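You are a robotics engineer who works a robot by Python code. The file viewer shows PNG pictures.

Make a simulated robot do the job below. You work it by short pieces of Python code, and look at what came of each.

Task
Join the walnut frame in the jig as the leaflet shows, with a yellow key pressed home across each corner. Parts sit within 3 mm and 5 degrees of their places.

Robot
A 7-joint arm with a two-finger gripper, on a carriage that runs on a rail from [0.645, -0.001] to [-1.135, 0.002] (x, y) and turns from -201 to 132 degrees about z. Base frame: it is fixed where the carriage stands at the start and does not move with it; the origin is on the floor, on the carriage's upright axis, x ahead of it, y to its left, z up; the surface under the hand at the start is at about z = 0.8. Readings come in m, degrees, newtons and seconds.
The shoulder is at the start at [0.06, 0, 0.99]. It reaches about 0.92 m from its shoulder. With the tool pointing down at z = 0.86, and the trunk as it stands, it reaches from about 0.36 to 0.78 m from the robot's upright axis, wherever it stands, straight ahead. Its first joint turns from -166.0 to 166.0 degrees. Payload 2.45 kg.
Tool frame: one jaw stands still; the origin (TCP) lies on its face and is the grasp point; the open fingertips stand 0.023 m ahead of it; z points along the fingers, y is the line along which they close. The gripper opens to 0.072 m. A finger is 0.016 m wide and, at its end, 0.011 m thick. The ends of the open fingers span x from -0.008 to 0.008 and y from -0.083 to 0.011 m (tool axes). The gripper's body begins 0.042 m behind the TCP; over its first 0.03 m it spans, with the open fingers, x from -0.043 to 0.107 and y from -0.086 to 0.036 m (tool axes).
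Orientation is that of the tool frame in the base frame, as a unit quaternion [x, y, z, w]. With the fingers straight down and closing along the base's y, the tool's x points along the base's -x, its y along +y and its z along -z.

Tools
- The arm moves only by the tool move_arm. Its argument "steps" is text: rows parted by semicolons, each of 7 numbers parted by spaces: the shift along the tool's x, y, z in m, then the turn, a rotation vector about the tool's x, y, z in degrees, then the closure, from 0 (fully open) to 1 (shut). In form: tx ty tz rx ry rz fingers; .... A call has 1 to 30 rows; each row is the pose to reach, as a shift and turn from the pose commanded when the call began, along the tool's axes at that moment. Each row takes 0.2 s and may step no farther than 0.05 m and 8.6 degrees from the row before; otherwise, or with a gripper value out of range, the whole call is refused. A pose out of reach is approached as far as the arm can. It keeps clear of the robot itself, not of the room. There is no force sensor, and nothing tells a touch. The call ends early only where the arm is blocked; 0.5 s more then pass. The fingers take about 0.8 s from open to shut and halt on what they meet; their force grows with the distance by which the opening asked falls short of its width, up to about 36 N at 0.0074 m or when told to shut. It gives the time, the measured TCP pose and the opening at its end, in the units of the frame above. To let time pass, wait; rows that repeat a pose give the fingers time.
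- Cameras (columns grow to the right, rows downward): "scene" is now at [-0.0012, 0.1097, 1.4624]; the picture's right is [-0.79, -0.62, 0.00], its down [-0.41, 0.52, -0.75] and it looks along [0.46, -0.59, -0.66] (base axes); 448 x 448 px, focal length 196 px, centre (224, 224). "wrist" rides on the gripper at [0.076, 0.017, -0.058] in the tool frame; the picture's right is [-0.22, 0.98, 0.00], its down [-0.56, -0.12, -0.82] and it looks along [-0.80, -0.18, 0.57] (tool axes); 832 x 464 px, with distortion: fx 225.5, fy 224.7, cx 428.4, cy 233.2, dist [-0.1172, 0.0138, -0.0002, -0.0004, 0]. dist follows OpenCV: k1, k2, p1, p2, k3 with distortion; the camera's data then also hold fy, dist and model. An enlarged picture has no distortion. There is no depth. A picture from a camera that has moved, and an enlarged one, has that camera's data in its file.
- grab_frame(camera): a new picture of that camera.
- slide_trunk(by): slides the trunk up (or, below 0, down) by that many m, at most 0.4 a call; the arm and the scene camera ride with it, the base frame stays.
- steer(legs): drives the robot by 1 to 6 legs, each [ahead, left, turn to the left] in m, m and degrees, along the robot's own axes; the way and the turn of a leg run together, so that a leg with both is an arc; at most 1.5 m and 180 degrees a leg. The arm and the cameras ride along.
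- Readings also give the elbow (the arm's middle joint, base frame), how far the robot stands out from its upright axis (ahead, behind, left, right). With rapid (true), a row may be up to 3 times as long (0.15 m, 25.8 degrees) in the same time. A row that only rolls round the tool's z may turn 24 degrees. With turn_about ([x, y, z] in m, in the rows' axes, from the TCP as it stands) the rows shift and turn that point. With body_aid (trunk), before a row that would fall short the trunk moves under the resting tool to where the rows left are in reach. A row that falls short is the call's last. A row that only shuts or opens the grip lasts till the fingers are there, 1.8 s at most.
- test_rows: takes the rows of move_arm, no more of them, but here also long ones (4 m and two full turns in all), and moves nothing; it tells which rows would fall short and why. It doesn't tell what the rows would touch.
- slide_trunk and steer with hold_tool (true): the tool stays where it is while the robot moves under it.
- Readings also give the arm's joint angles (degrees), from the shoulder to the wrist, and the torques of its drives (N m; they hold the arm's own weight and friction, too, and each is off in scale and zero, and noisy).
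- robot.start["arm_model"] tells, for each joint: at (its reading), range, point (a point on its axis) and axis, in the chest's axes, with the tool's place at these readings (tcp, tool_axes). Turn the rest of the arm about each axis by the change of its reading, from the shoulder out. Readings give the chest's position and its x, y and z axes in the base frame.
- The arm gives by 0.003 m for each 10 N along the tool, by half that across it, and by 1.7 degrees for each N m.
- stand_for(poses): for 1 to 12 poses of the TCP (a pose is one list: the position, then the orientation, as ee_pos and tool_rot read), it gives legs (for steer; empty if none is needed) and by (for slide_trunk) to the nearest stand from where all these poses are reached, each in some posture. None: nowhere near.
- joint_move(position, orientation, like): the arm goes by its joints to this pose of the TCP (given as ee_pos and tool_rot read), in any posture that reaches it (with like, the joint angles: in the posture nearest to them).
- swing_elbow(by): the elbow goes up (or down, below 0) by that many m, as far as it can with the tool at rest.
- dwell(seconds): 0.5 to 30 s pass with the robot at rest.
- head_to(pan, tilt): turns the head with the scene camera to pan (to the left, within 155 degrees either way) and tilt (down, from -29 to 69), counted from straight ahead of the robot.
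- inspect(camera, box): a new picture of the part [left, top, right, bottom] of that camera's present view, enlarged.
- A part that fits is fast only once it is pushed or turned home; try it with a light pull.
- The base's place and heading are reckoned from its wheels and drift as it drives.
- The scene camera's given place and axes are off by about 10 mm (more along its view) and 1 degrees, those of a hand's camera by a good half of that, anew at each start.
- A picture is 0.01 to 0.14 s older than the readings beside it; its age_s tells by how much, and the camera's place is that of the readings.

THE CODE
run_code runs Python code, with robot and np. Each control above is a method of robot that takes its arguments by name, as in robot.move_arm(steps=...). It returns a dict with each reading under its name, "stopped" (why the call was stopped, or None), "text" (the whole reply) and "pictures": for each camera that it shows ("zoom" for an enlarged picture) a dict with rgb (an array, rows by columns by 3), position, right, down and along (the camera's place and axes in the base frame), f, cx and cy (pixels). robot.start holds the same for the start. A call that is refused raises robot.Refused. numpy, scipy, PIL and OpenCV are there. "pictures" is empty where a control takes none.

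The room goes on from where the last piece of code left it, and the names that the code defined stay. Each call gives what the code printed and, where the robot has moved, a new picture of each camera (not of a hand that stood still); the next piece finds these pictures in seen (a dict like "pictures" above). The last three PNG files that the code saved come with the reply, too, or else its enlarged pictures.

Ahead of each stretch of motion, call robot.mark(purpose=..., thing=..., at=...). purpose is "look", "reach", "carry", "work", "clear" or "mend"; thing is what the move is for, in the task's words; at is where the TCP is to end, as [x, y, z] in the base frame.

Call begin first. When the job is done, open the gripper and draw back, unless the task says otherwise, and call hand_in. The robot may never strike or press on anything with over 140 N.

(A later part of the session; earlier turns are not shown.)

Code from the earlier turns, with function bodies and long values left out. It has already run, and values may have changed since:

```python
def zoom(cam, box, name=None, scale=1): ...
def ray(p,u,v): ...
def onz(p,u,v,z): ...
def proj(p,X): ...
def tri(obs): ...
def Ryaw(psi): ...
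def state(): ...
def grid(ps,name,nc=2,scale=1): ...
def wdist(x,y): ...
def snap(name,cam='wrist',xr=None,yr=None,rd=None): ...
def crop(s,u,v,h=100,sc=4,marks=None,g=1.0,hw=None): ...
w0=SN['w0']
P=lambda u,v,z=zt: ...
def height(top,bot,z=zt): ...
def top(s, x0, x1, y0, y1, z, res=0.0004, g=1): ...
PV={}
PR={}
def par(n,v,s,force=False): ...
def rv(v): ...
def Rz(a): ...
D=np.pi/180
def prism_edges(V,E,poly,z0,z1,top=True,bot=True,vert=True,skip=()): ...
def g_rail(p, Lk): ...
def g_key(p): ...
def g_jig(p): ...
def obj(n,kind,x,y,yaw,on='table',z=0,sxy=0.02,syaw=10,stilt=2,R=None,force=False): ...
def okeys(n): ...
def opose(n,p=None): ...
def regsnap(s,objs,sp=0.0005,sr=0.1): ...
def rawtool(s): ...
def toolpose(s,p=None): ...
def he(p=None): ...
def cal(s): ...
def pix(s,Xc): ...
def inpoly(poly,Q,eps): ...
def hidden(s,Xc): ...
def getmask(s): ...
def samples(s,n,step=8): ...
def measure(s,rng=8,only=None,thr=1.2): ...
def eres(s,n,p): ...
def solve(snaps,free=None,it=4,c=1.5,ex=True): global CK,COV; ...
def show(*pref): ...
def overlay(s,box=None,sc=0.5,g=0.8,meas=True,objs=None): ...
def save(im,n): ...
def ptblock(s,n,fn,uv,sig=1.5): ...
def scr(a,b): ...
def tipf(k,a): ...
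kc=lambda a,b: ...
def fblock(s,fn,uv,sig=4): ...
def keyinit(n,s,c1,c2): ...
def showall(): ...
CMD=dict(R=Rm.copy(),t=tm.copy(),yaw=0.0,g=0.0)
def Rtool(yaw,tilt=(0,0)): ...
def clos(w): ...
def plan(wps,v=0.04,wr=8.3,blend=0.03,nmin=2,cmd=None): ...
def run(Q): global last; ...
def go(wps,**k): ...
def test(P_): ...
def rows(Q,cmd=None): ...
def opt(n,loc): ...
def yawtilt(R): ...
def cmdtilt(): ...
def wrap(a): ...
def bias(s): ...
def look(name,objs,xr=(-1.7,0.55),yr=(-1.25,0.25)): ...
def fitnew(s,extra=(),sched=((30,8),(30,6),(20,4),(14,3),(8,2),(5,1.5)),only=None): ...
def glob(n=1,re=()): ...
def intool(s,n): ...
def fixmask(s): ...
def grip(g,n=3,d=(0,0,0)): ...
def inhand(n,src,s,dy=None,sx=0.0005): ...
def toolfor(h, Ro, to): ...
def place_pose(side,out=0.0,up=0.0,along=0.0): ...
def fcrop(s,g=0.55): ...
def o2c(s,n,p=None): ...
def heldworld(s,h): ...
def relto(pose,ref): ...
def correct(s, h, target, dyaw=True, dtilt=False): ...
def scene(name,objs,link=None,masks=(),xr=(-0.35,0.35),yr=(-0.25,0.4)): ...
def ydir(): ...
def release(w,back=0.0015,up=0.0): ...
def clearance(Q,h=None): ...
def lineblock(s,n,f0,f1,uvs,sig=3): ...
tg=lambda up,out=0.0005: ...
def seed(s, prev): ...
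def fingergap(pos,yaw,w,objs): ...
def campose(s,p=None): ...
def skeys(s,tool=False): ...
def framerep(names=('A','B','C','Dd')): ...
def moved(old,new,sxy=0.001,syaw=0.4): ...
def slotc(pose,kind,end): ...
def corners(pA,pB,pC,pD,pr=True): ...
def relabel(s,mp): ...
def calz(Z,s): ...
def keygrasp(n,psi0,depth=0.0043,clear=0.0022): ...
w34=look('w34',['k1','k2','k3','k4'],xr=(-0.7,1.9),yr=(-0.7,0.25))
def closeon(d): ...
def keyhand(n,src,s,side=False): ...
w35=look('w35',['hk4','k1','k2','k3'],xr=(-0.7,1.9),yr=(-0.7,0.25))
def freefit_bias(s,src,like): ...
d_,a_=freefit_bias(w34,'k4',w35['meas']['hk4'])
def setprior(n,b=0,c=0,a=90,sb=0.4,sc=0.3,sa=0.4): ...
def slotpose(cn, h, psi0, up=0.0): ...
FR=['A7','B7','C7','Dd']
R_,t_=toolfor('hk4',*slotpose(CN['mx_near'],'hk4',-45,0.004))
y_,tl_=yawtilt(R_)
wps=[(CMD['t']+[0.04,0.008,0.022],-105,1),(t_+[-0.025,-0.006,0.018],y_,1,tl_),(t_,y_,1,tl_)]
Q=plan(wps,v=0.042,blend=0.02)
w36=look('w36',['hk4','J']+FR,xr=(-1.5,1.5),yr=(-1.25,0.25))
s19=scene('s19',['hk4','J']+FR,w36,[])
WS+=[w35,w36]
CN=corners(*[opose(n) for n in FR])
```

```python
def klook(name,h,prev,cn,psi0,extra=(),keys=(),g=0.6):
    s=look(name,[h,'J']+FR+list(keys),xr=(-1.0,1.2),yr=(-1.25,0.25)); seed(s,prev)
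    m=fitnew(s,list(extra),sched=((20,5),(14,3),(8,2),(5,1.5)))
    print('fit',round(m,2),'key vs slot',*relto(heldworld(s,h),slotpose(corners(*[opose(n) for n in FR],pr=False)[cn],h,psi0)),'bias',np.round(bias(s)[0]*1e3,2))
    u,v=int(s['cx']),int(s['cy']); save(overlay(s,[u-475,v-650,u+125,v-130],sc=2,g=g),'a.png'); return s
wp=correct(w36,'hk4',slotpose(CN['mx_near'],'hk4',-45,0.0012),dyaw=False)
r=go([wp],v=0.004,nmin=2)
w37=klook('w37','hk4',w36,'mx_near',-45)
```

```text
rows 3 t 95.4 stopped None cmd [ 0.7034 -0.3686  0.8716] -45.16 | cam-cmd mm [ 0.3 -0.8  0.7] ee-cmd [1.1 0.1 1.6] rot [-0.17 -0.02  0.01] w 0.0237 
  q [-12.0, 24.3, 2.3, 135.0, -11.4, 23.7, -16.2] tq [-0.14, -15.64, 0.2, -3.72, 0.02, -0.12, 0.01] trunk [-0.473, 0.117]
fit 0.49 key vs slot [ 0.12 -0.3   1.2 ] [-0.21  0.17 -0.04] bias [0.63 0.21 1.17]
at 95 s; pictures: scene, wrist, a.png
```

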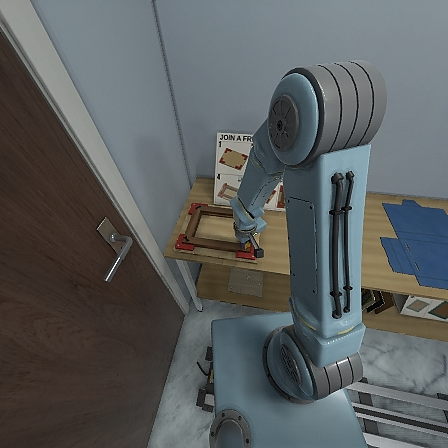

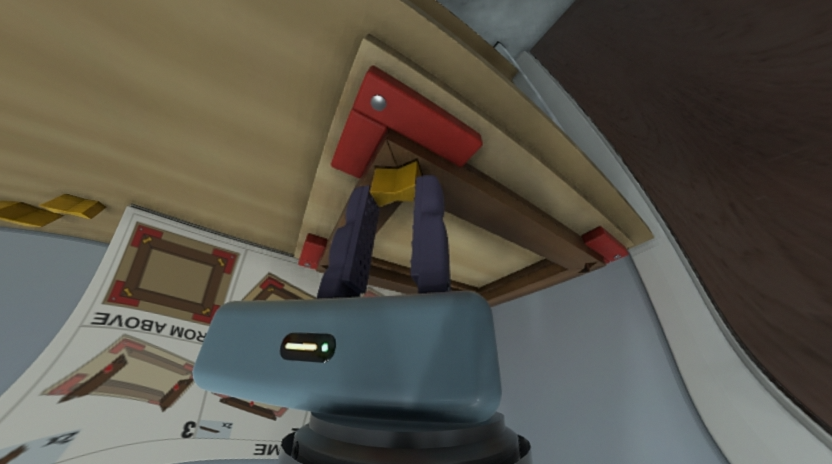

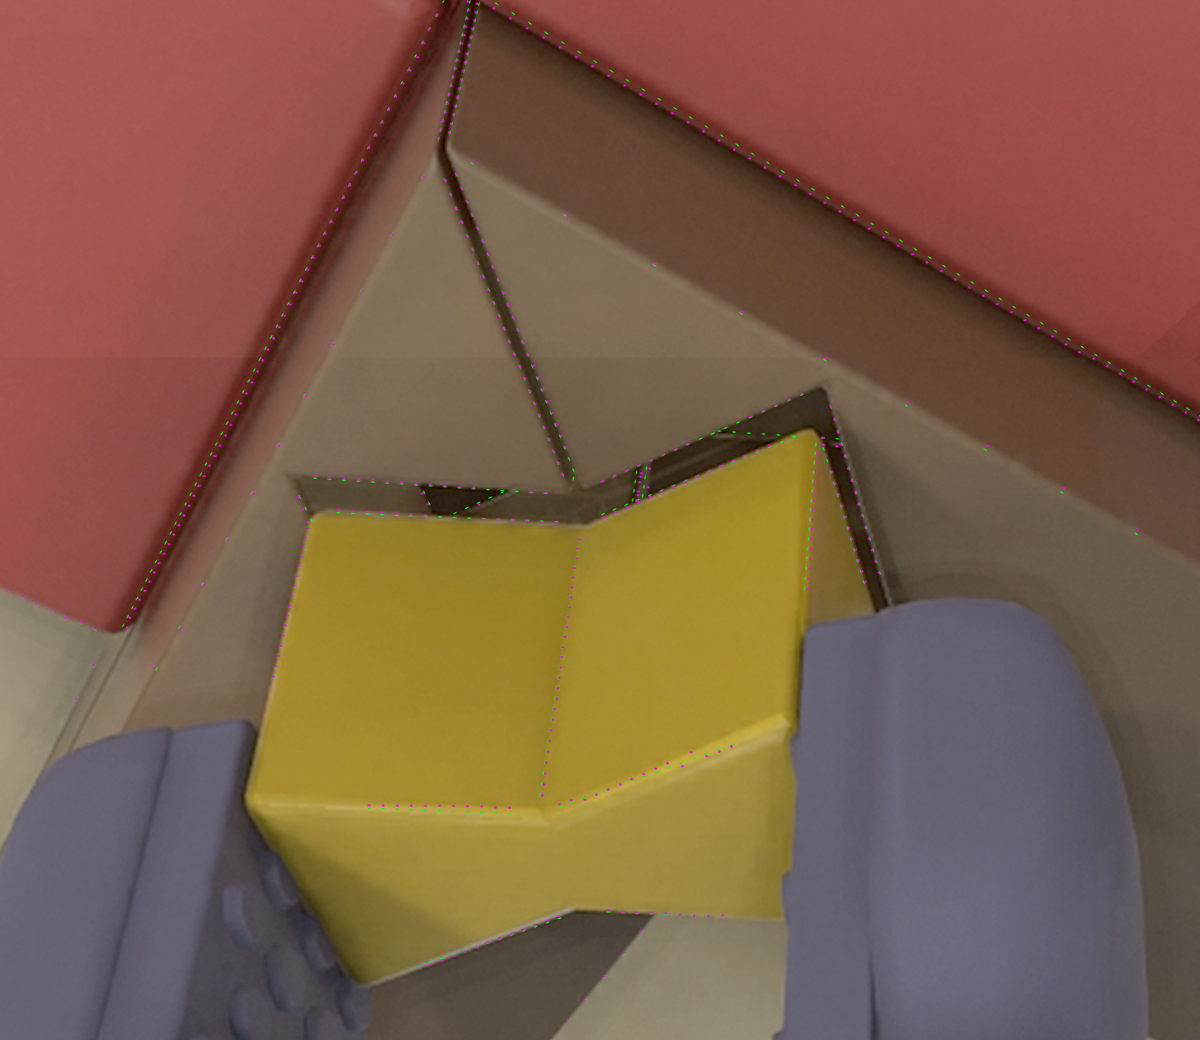

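```python
robot.mark(purpose='work', thing='first yellow key', at=[0.703,-0.368,0.856])
wp=correct(w37,'hk4',slotpose(CN['mx_near'],'hk4',-45,-0.004),dyaw=False)
r=go([(np.r_[wp[0][:2],CMD['t'][2]-0.0005],)+wp[1:],wp],v=0.002,blend=0.0005)
w38=klook('w38','hk4',w37,'mx_near',-45)
```

```text
rows 5 t 96.7 stopped None cmd [ 0.7031 -0.3685  0.8664] -45.16 | cam-cmd mm [ 0.3 -0.5 -1.4] ee-cmd [ 0.5  0.  -0.1] rot [-0.11  0.02  0.08] w 0.0237 
  q [-12.0, 25.3, 2.1, 135.1, -11.2, 22.3, -15.8] tq [0.42, -16.41, 0.38, -3.87, -0.03, -0.1, -0.03] trunk [-0.473, 0.117]
fit 0.51 key vs slot [-0.75 -0.27 -5.74] [-0.14  0.17 -0.08] bias [ 0.33 -0.55 -0.57]
at 97 s; pictures: scene, wrist, a.png
```

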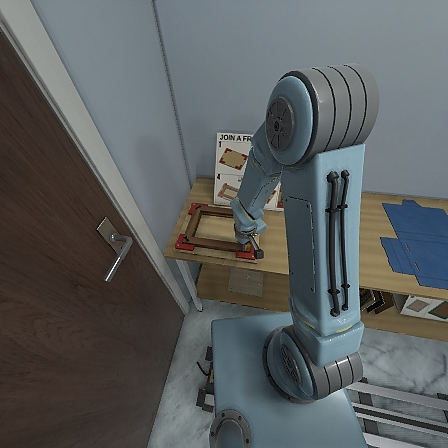

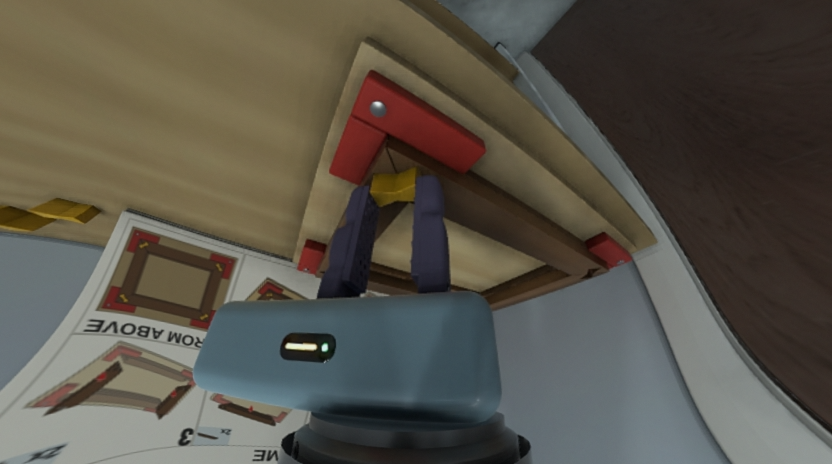

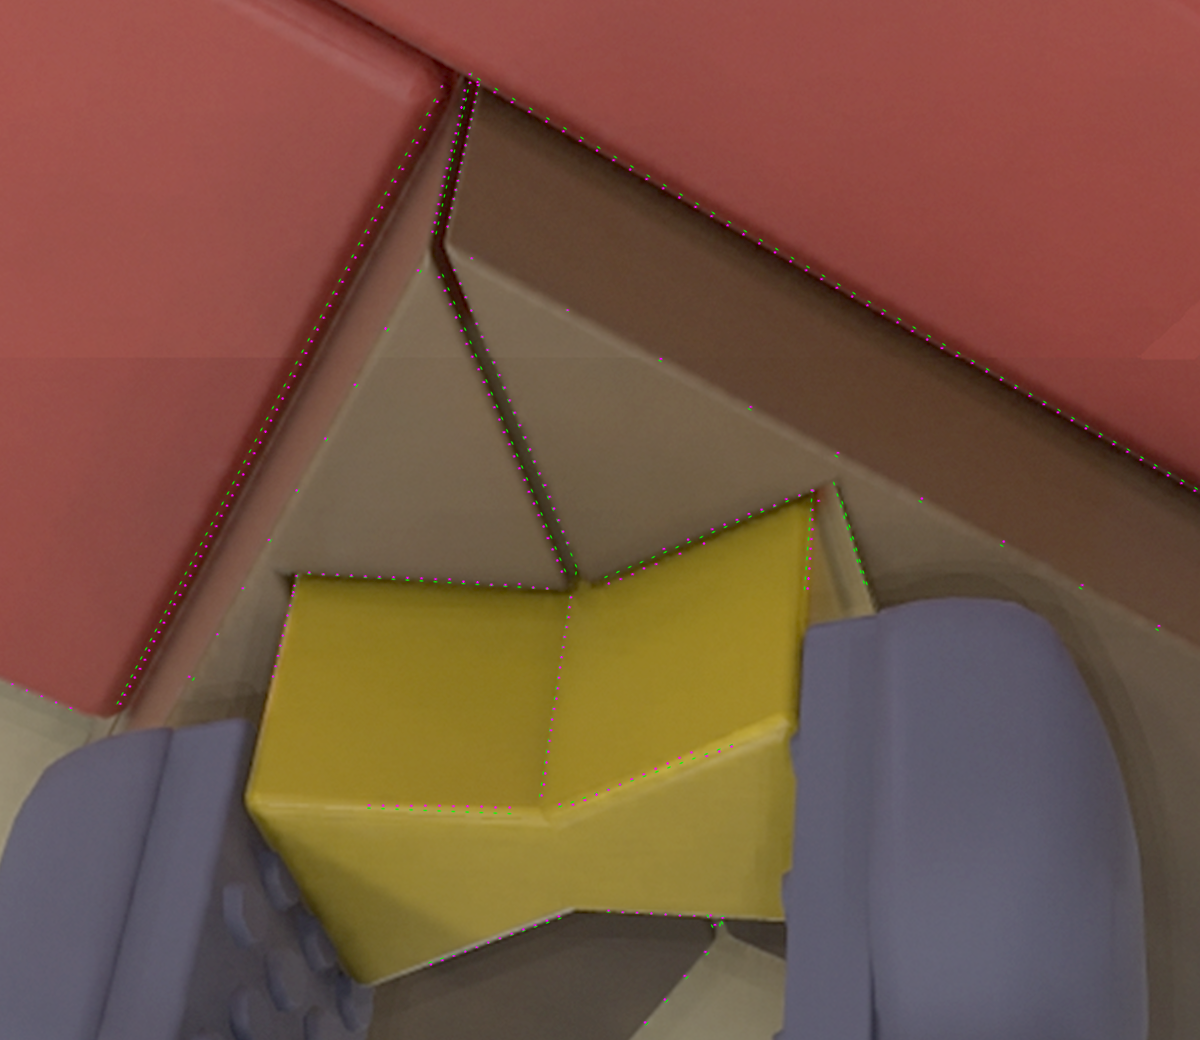

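```python
tp=slotpose(CN['mx_near'],'hk4',-45,-PV['sd']-0.003); tp=(tp[0],tp[1]+tp[0]@[-0.0002,0,0])
wp=correct(w38,'hk4',tp,dyaw=False)
r=go([wp],v=0.003)
moved('hk4','hk4b',0.001,0.5)
w39=klook('w39','hk4b',w38,'mx_near',-45,extra=['hk4b']); show('hk4b_')
```

```text
rows 6 t 98.0 stopped None cmd [ 0.7033 -0.3679  0.8551] -45.16 | cam-cmd mm [-0.6 -0.8  2.2] ee-cmd [-0.3 -0.5  3.1] rot [-0.09 -0.1   0.13] w 0.0237 
  q [-12.1, 26.6, 2.0, 135.4, -10.9, 20.4, -15.2] tq [0.7, -14.8, 0.68, -2.69, -0.02, 0.03, -0.05] trunk [-0.473, 0.117]
fit 0.51 key vs slot [ -0.1    0.29 -13.67] [-0.52  0.1  -0.02] bias [ 0.13 -0.55  2.61]
hk4b_x -0.92 (0.65); hk4b_y -11.51 (0.32); hk4b_a 89.90 (0.42); hk4b_z -37.68 (0.64); hk4b_b 0.79 (0.45); hk4b_c -0.43 (0.44)
at 98 s; pictures: scene, wrist, a.png
```

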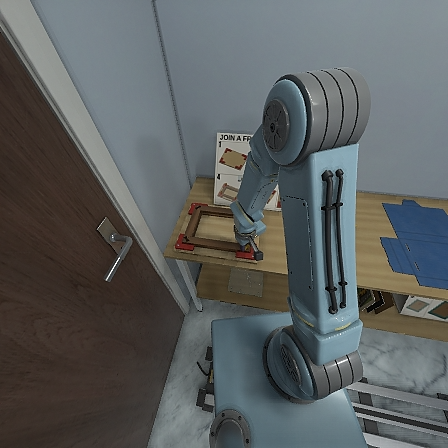

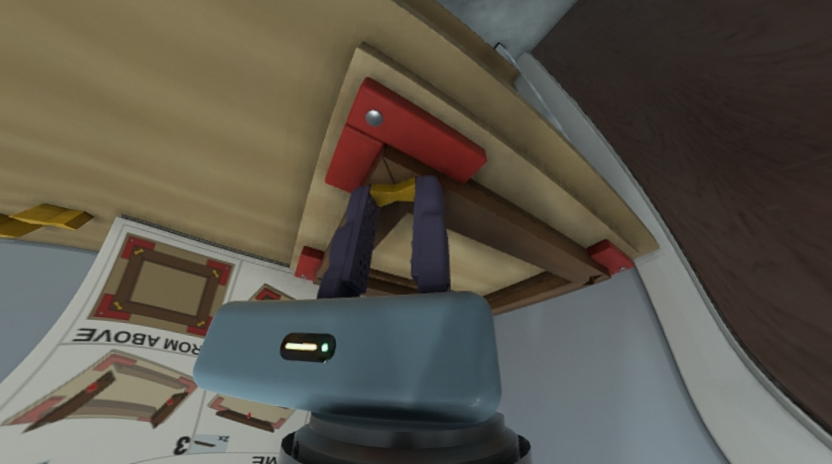

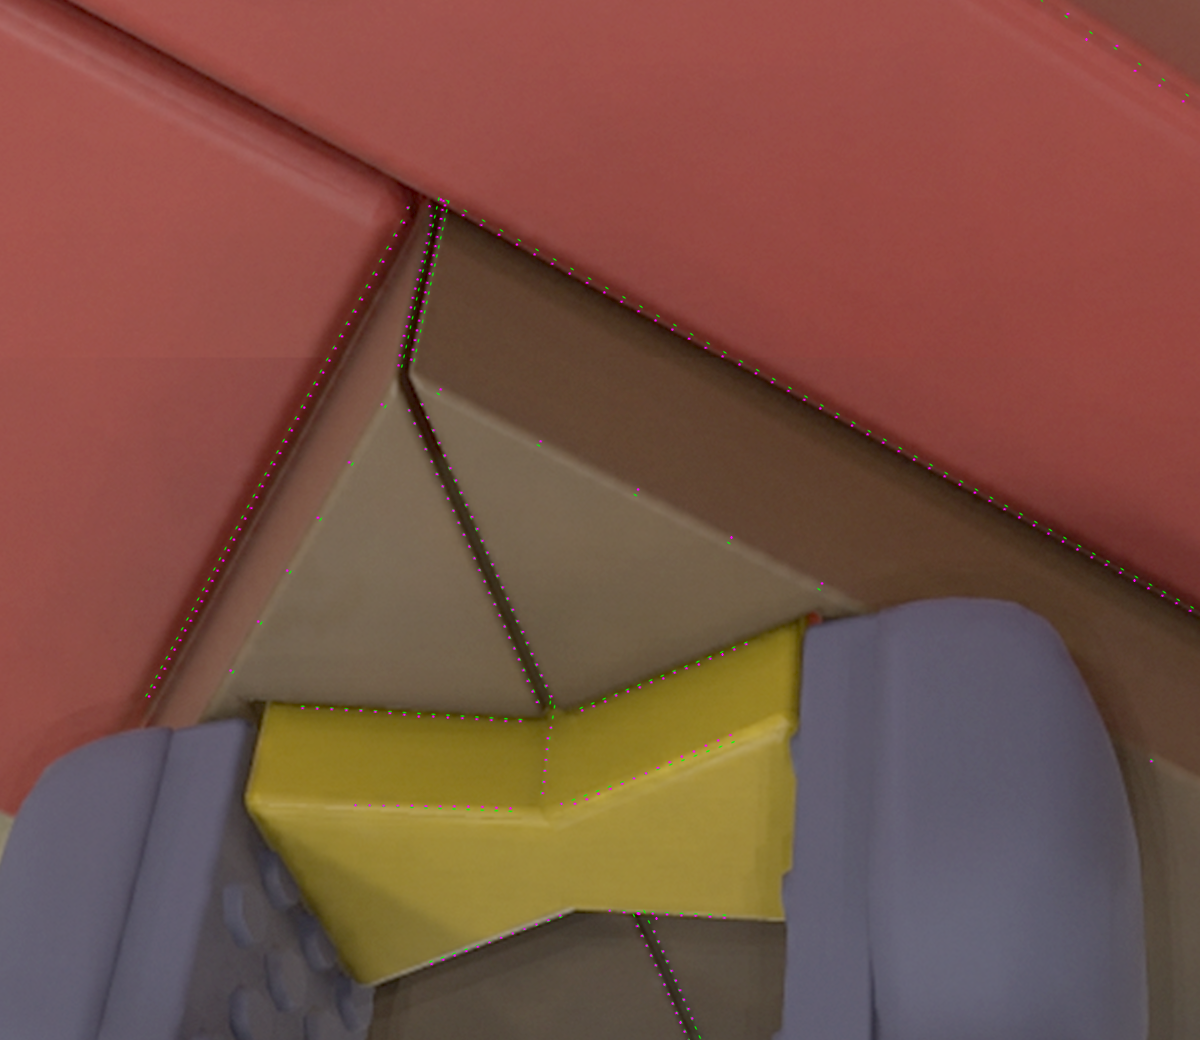

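```python
zc=CMD['t'][2]
r=go([(CMD['t']+[0,0,-0.006],CMD['yaw'],1,cmdtilt())],v=0.003)
w40=klook('w40','hk4',w39,'mx_near',-45)
```

```text
rows 4 t 98.9 stopped None cmd [ 0.7033 -0.3679  0.8491] -45.16 | cam-cmd mm [-0.7 -0.8  8.1] ee-cmd [-0.4 -0.5  9.1] rot [-0.12 -0.25  0.13] w 0.0237 
  q [-11.9, 26.7, 2.2, 135.4, -10.8, 20.3, -15.3] tq [0.19, -7.48, 0.67, -0.78, 0.04, -0.35, -0.06] trunk [-0.473, 0.117]
fit 0.73 key vs slot [  0.69   0.34 -18.66] [-0.09 -0.06 -0.25] bias [0.65 0.16 3.88]
at 99 s; pictures: scene, wrist, a.png
```

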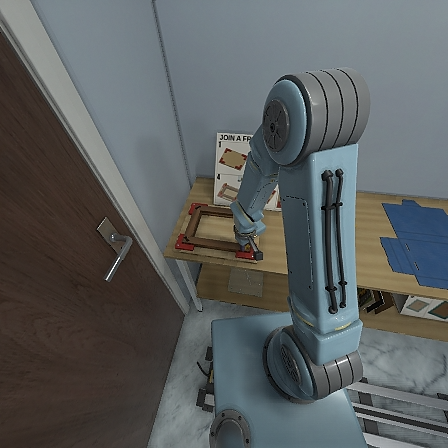

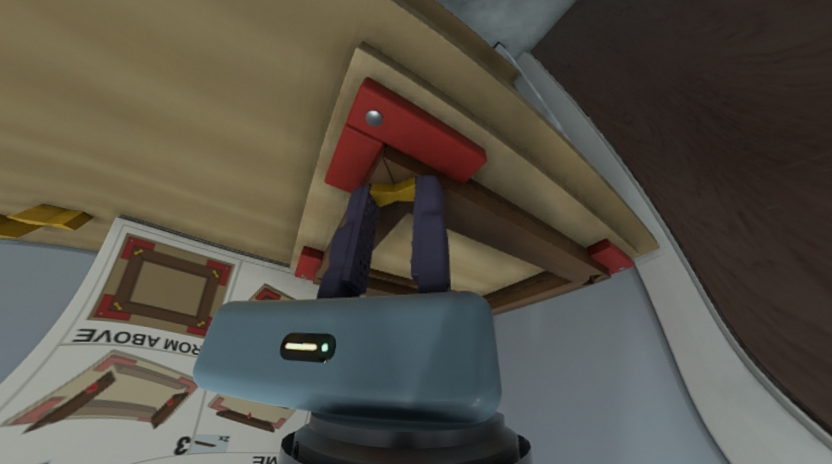

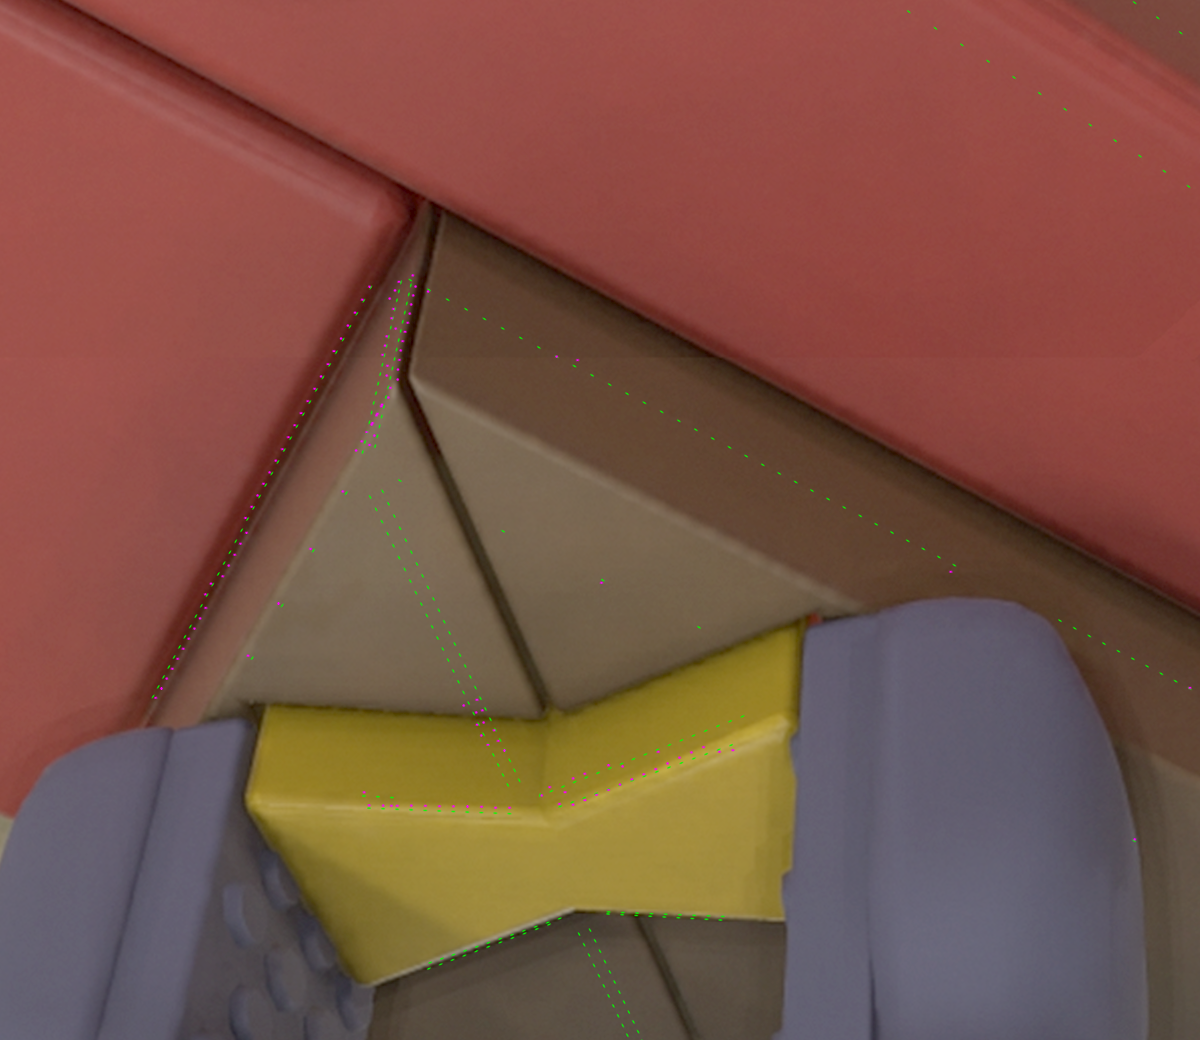

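```python
def seedpose(s,prev,d=(0,0,0)):
    R,t=rawtool(s); dd=toolpose(prev)[1]+d-t
    for i in range(3): PV['%s_t%d'%(s['name'],i)]=dd[i]; PV['%s_r%d'%(s['name'],i)]=0
seedpose(w40,w39); fitnew(w40,sched=((14,3),(8,2),(5,1.5))); print(relto(heldworld(w40,'hk4'),slotpose(CN['mx_near'],'hk4',-45)),toolpose(w40)[1])
z0=toolpose(w40)[1][2]
r=go([(np.r_[CMD['t'][:2],z0+0.0022],CMD['yaw'],1,cmdtilt())],v=0.005)
w41=look('w41',['hk4','J'],xr=(-1.0,1.2),yr=(-1.25,0.25)); fitnew(w41); print(toolpose(w41)[1]-toolpose(w40)[1])
box=[int(w41['cx'])-475,int(w41['cy'])-650,int(w41['cx'])+125,int(w41['cy'])-130]
grid([overlay(w40,box,sc=1.6,g=0.6,objs=[]),overlay(w41,box,sc=1.6,g=0.6,objs=[])],'a.png')
```

```text
(array([ -0.28,   0.03, -14.  ]), array([-0.35,  0.01, -0.02])) [ 0.7033 -0.3685  0.8576]
rows 5 t 100.2 stopped None cmd [ 0.7033 -0.3679  0.8598] -45.16 | cam-cmd mm [ 0.5 -0.8  1.1] ee-cmd [ 2.1 -1.1  1.4] rot [-0.16  0.02  0.15] w 0.0237 
  q [-12.3, 26.1, 2.0, 135.3, -11.1, 21.1, -15.2] tq [0.0, -16.74, 0.25, -3.95, -0.11, 0.01, -0.02] trunk [-0.473, 0.117]
[ 0.0007 -0.0004  0.0025]
at 100 s; pictures: scene, wrist, a.png
```

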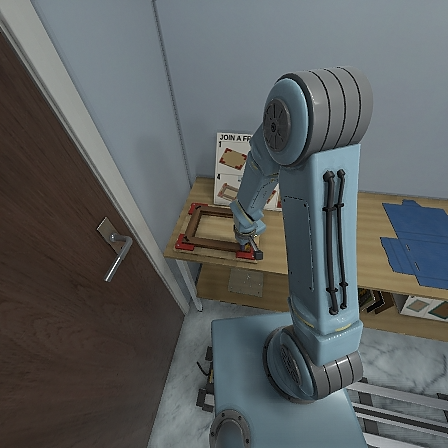

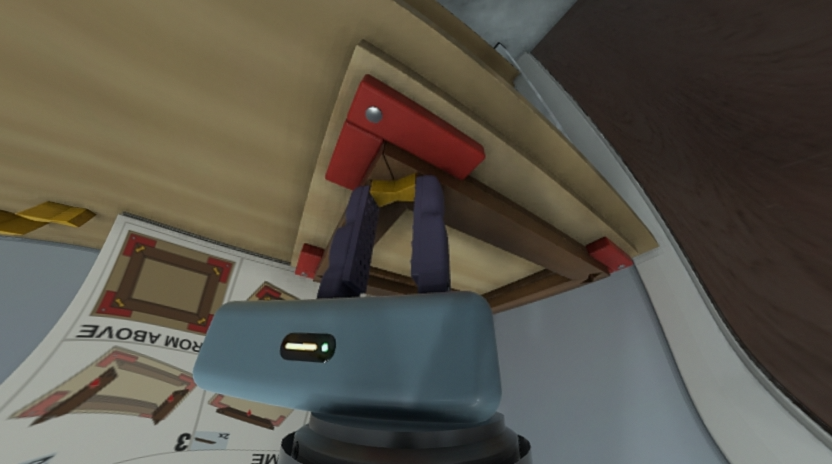

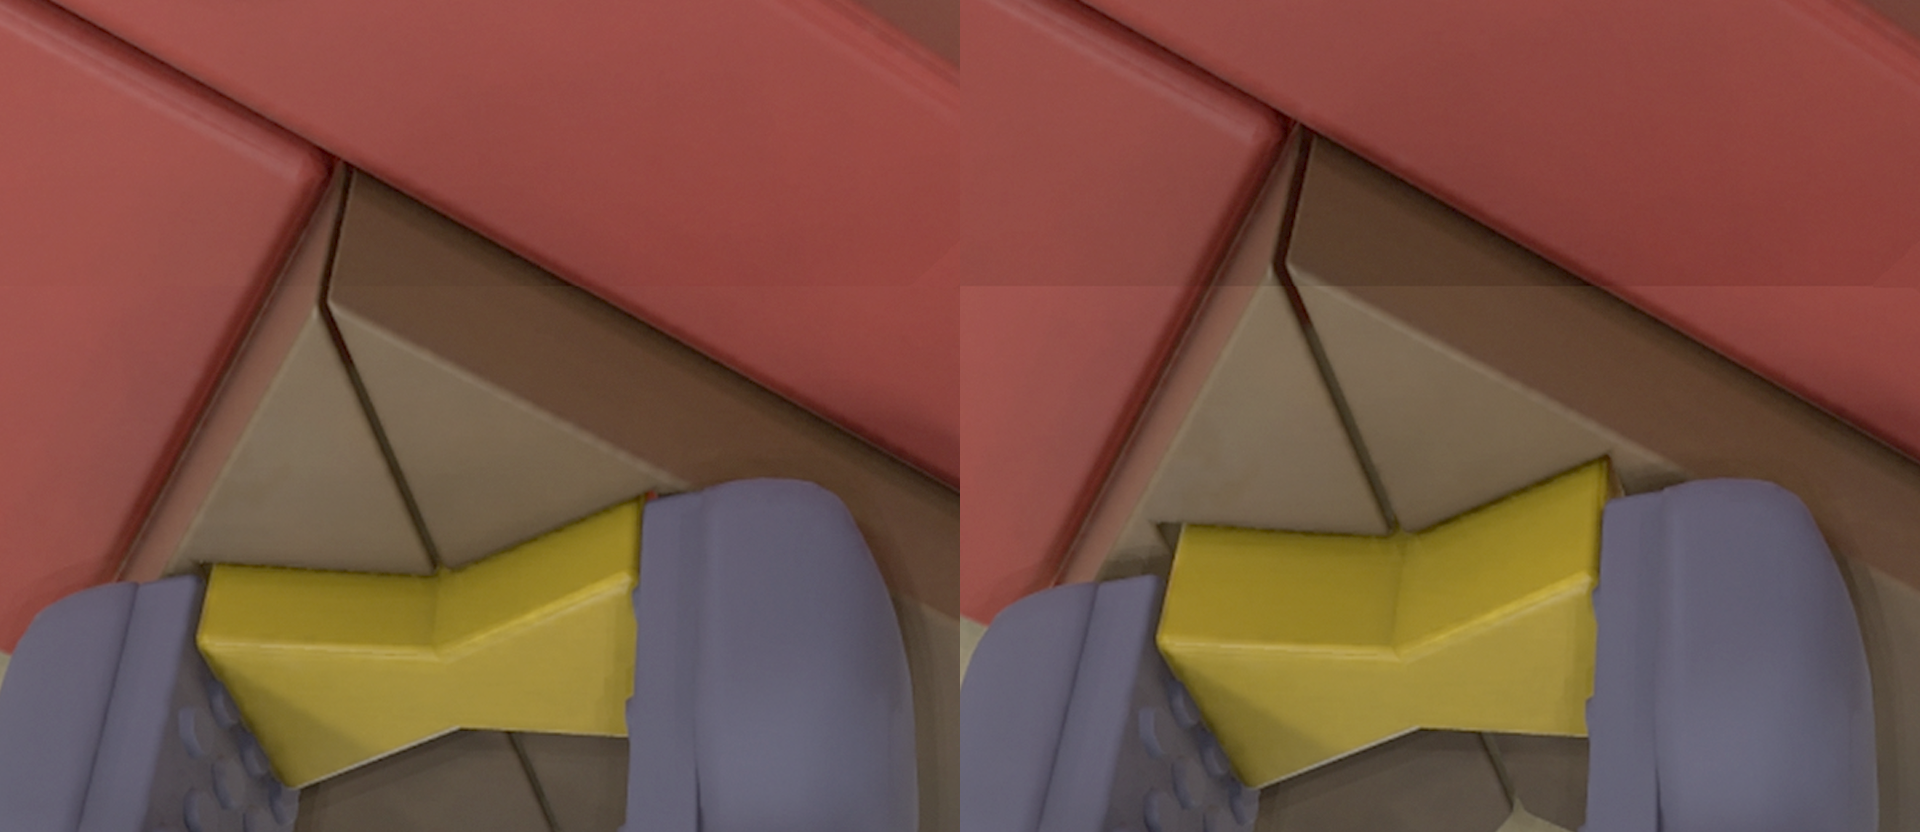

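```python
tl=cmdtilt(); xy=CMD['t'][:2]+[-0.0002,0.0002]; y=CMD['yaw']
Q=np.array([np.r_[xy,z0+dz,y,1,tl] for dz in(-0.002,-0.007,-0.012,-0.015,-0.015,-0.015)])
r=run(Q)
w42=look('w42',['hk4','J'],xr=(-1.0,1.2),yr=(-1.25,0.25)); seedpose(w42,w40); fitnew(w42,sched=((20,5),(14,3),(8,2),(5,1.5))); print(toolpose(w42)[1]-toolpose(w40)[1])
grid([overlay(w40,box,sc=1.6,g=0.6,objs=[]),overlay(w42,box,sc=1.6,g=0.6,objs=[])],'a.png')
save(crop(w0,1570,1680,130,5,g=0.7),'b.png')
```

```text
rows 6 t 101.5 stopped None cmd [ 0.7031 -0.3677  0.8426] -45.16 | cam-cmd mm [ 0.8 -0.9 16. ] ee-cmd [ 1.8 -0.9 14.7] rot [-0.18 -0.4   0.07] w 0.0237 
  q [-11.8, 26.8, 2.4, 135.3, -10.8, 20.3, -15.2] tq [0.24, -1.2, 1.01, 1.09, 0.01, -0.42, -0.04] trunk [-0.473, 0.117]
[ 0.0005 -0.0004 -0.0004]
at 102 s; pictures: scene, wrist, a.png, b.png
```

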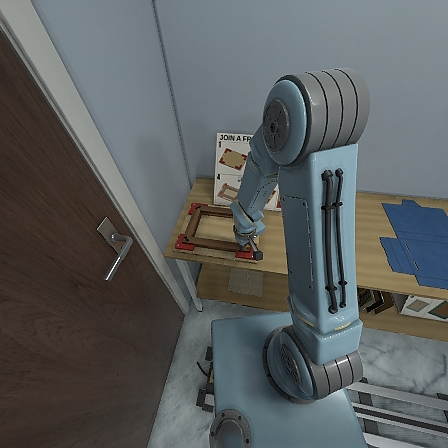

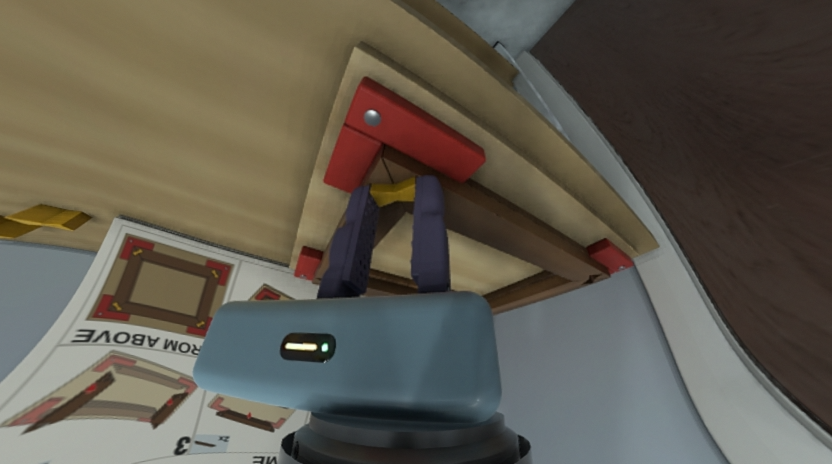

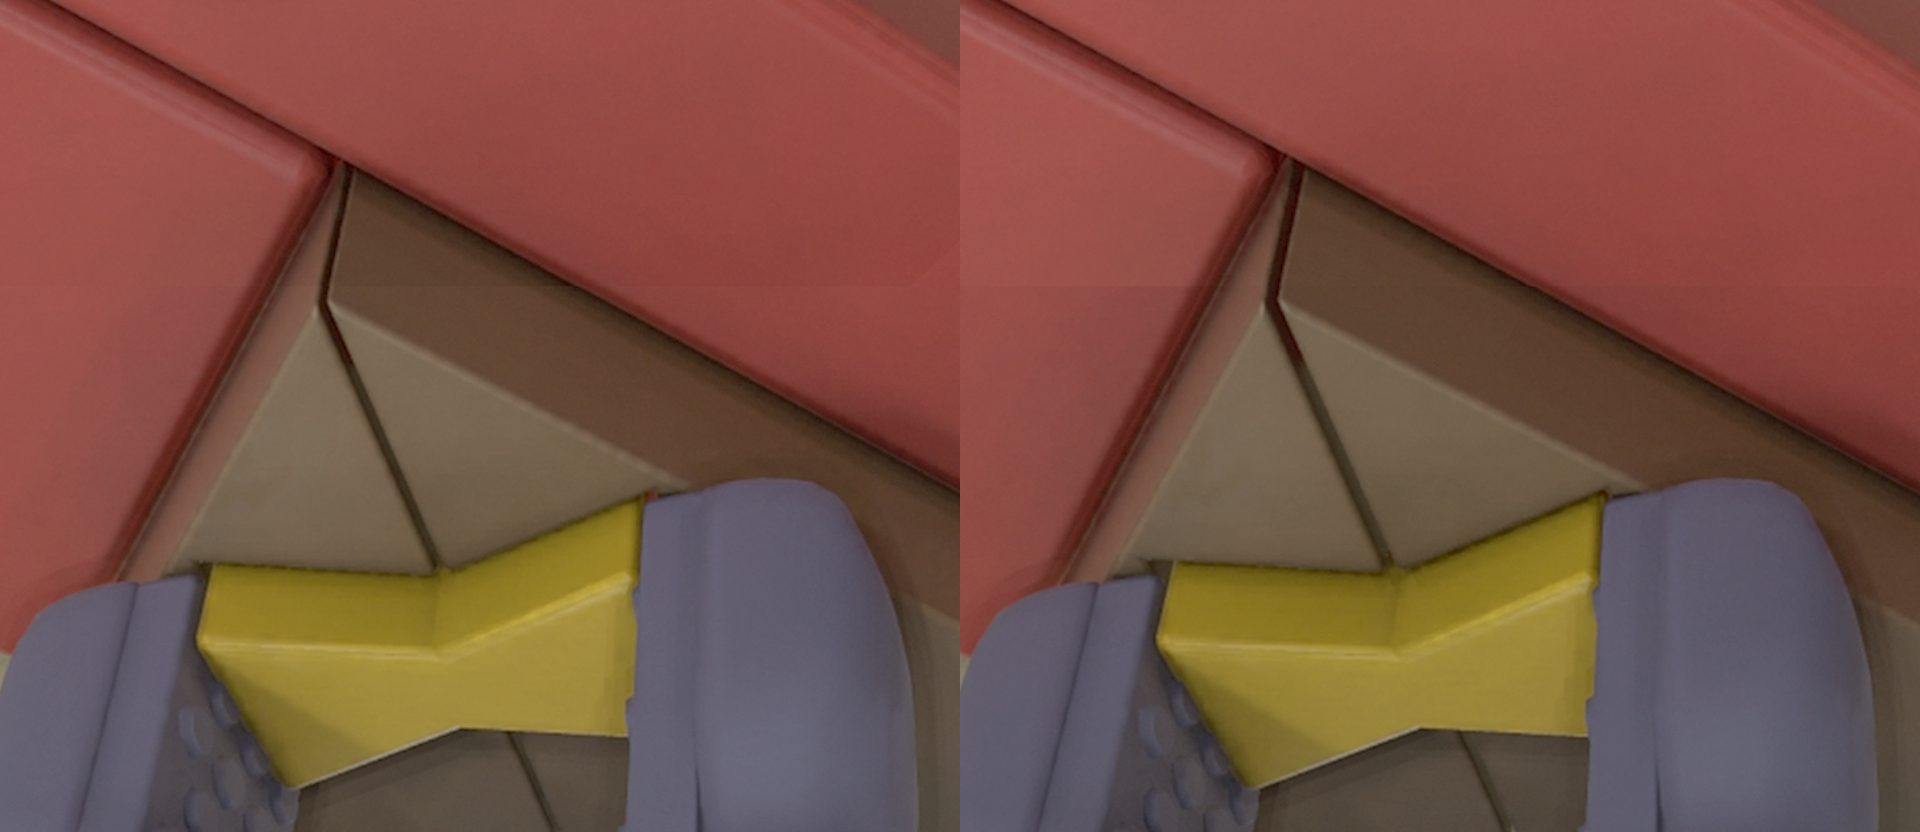

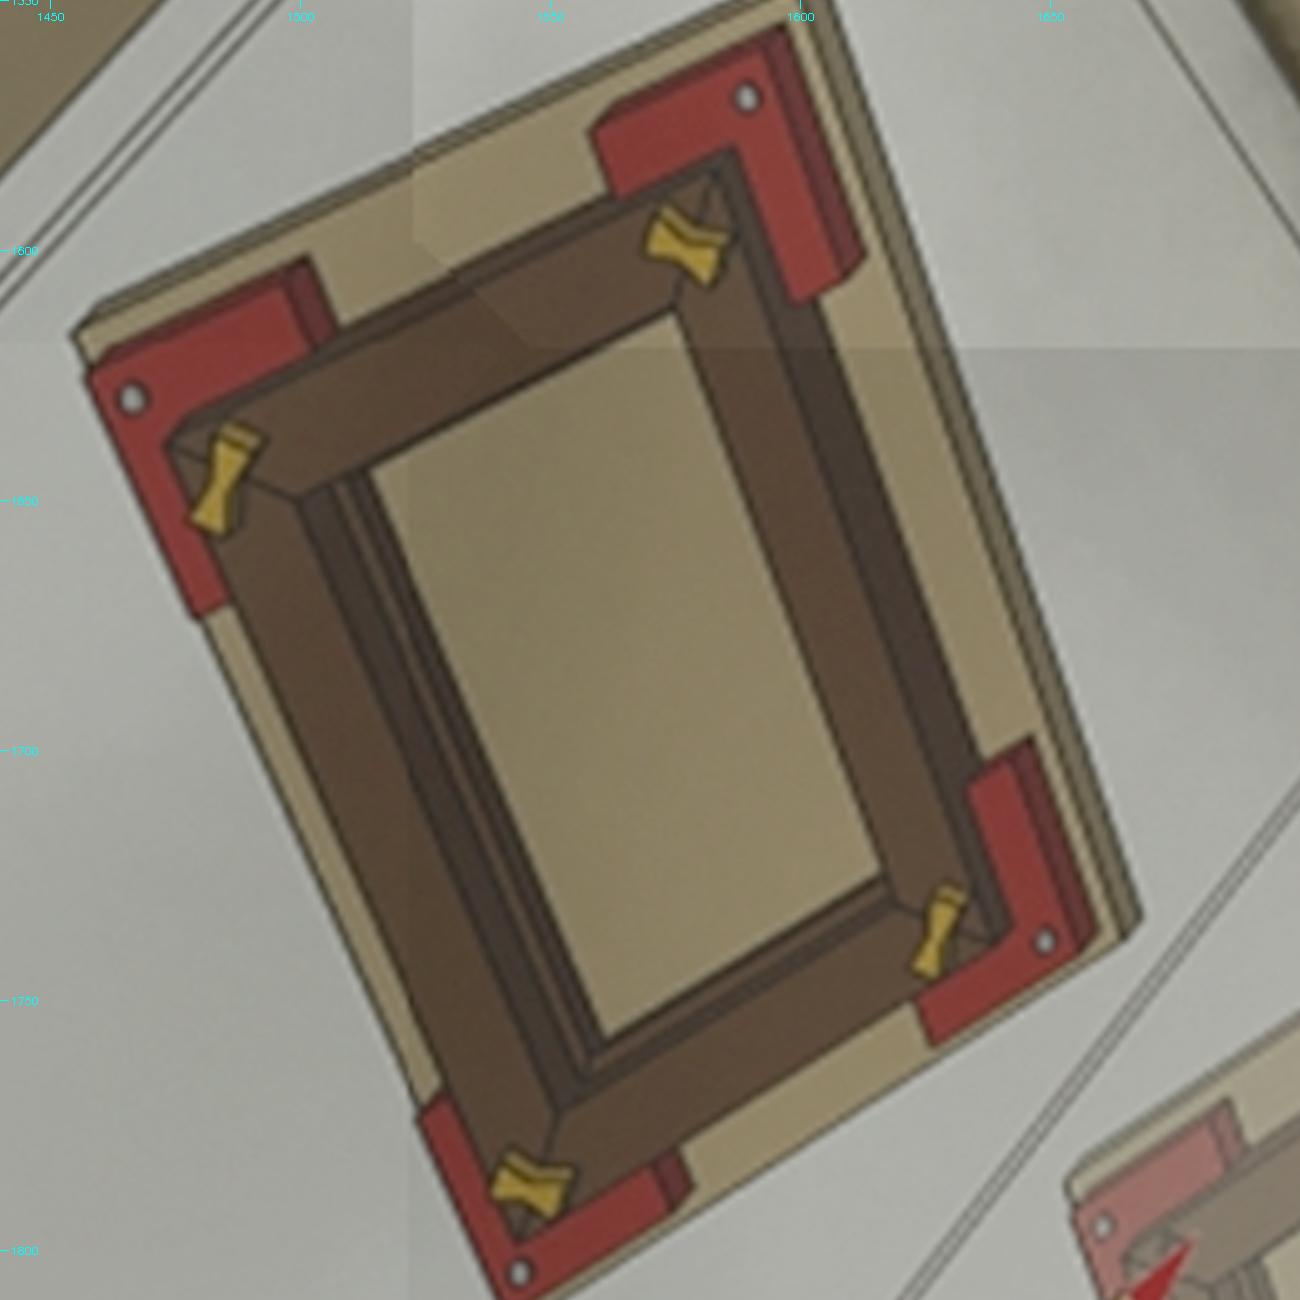

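```python
Q=np.array([np.r_[xy,z0+dz,y,1,tl] for dz in(-0.009,-0.003,0.0005,0.0017)])
r=run(Q)
w43=look('w43',['hk4','J'],xr=(-1.0,1.2),yr=(-1.25,0.25)); fitnew(w43); print(toolpose(w43)[1]-toolpose(w40)[1])
grid([overlay(w42,box,sc=1.6,g=0.6,objs=[]),overlay(w43,box,sc=1.6,g=0.6,objs=[])],'a.png')
```

```text
rows 4 t 102.7 stopped None cmd [ 0.7031 -0.3677  0.8593] -45.16 | cam-cmd mm [ 1.  -0.7  0.2] ee-cmd [ 0.9 -0.5  0.3] rot [-0.21 -0.02  0.06] w 0.0237 
  q [-12.5, 26.2, 1.9, 135.4, -11.1, 20.9, -15.0] tq [0.05, -17.04, 0.47, -3.64, -0.09, 0.18, -0.05] trunk [-0.473, 0.117]
[ 0.001  -0.      0.0014]
at 103 s; pictures: scene, wrist, a.png
```

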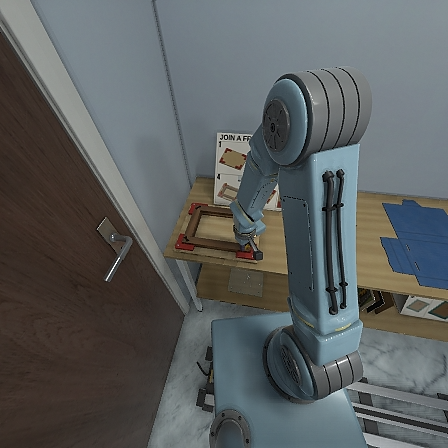

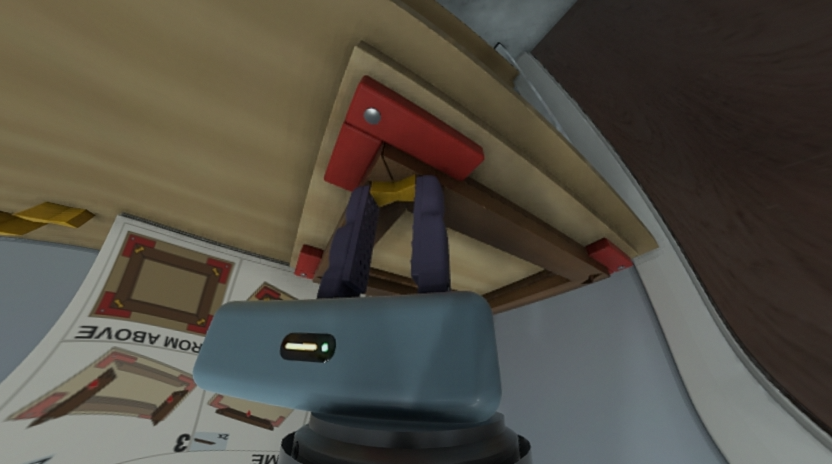

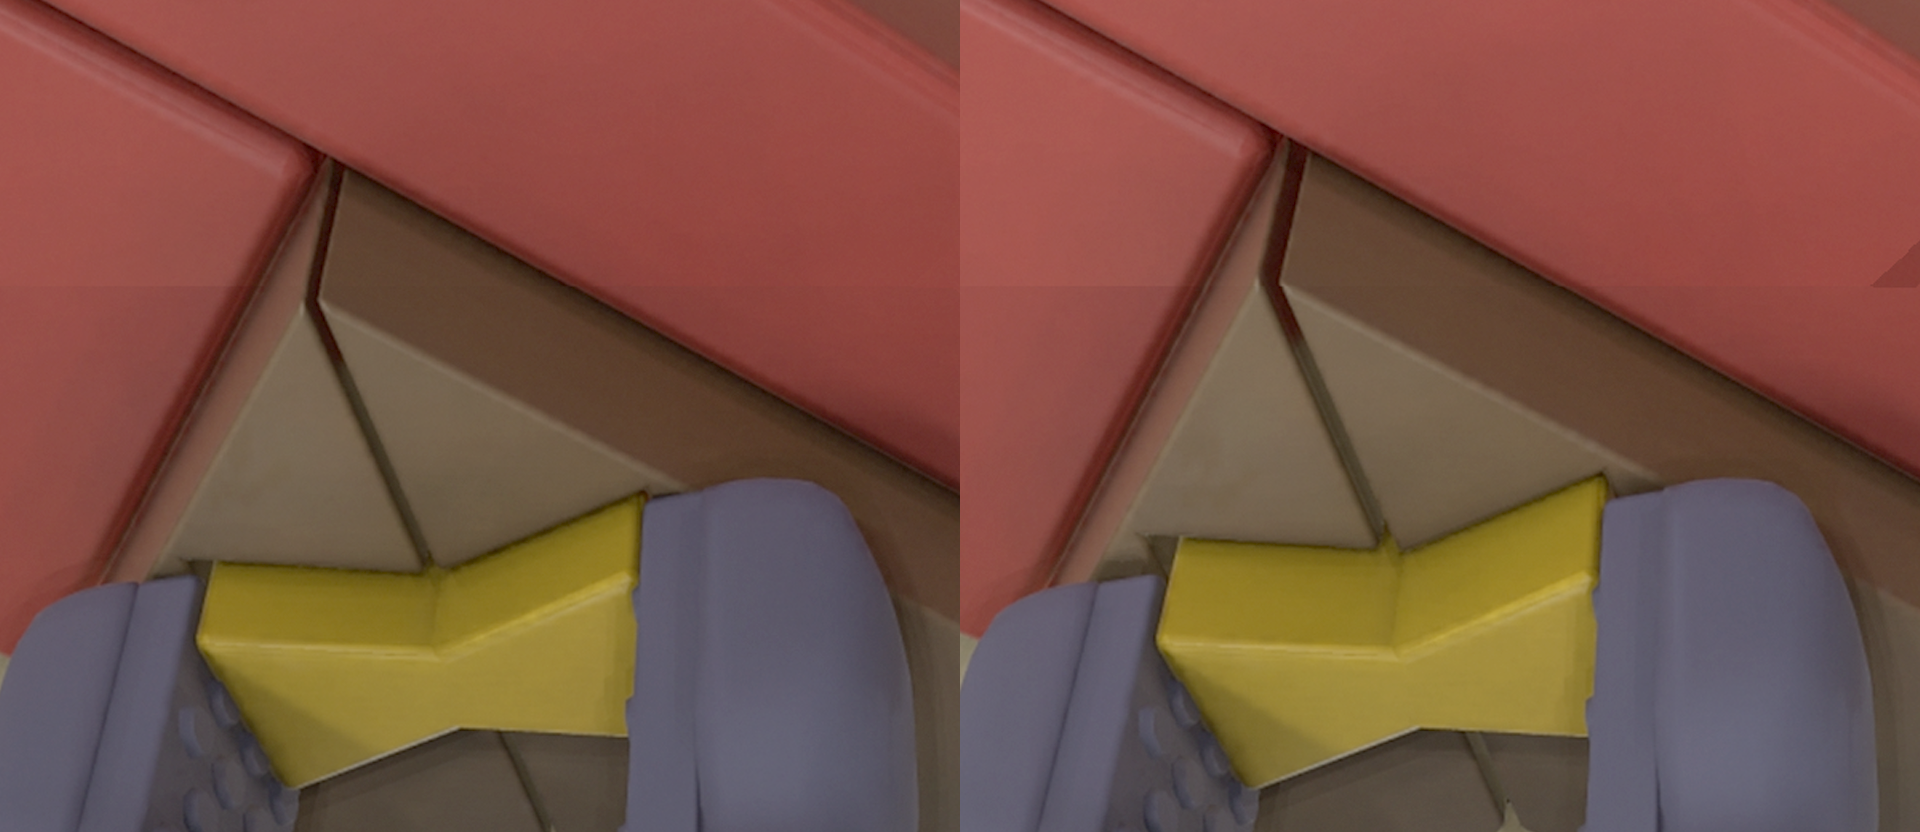

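```python
yd=ydir(); p_=np.r_[xy+[-0.0006,-0.0001],z0]; c_=clos(0.030)
ctr=p_-yd*0.0117; ztouch=z0+0.0046
Q=[np.r_[p_+[0,0,-0.0015],y,1,tl],np.r_[p_+[0,0,-0.0012],y,1,tl],np.r_[p_,y,c_,tl],np.r_[p_+yd*0.0005,y,c_,tl],np.r_[p_+yd*0.0013+[0,0,0.002],y,c_,tl],np.r_[p_+yd*0.0013+[0,0,0.008],y,c_,tl],np.r_[p_+[0,0,0.009]-yd*0.003,y,c_,tl],np.r_[ctr+[0,0,0.009],y,1,tl],np.r_[ctr+[0,0,0.008],y,1,tl]]
r=run(np.array(Q))
obj('K1','K',*CN['mx_near']['c'][:2],45,on='free',z=PV['zt']+PV['jb']+PV['H']-PV['sd'],sxy=0.001,syaw=2,stilt=1,force=True); PR['K1_z']=(PV['K1_z'],0.001)
def newframe(tag):
    global FR
    new=[n+tag for n in('A','B','C','D')]
    for a,b in zip(FR,new): moved(a,b,0.0005,0.2)
    FR=new
newframe('8')
w44=look('w44',['K1','J']+FR,xr=(-1.0,1.2),yr=(-1.25,0.25)); fitnew(w44,only=['J']); print(fitnew(w44,['K1']+FR,sched=((10,3),(8,2),(5,1.5))))
CN=corners(*[opose(n) for n in FR]); show('K1_'); print(intool(w44,'K1'))
save(overlay(w44,box,sc=2,g=0.6),'a.png')
```

```text
rows 9 t 104.9 stopped None cmd [ 0.6942 -0.3761  0.8658] -45.16 | cam-cmd mm [ 0.2 -0.8 -0.8] ee-cmd [ 1.  -1.1  0.5] rot [-0.22 -0.    0.07] w 0.0001 
  q [-9.9, 25.5, 2.5, 134.7, -11.5, 22.6, -17.5] tq [-0.09, -16.47, 0.06, -3.74, -0.02, -0.11, 0.01] trunk [-0.473, 0.117]
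0.3393946084665921
mx_near gap 0.55 shift(short outward) -0.15 dz 0.00 [ 0.6943 -0.3767  0.8339]
mx_far gap 1.12 shift(short outward) -0.46 dz 0.00 [ 0.694  -0.5462  0.8339]
px_near gap 0.79 shift(short outward) -0.69 dz 0.00 [ 0.9232 -0.3777  0.8339]
px_far gap 0.16 shift(short outward) -0.38 dz 0.00 [ 0.9229 -0.5472  0.8339]
K1_x 693.34 (0.29); K1_y -375.45 (0.50); K1_a 43.01 (0.77); K1_z 820.30 (0.48); K1_b -0.17 (0.83); K1_c 0.68 (0.75)

(array([-0.0023,  0.001 , -0.0454]), array([ 0.6656,  0.1545, 88.0372]))
at 105 s; pictures: scene, wrist, a.png
```

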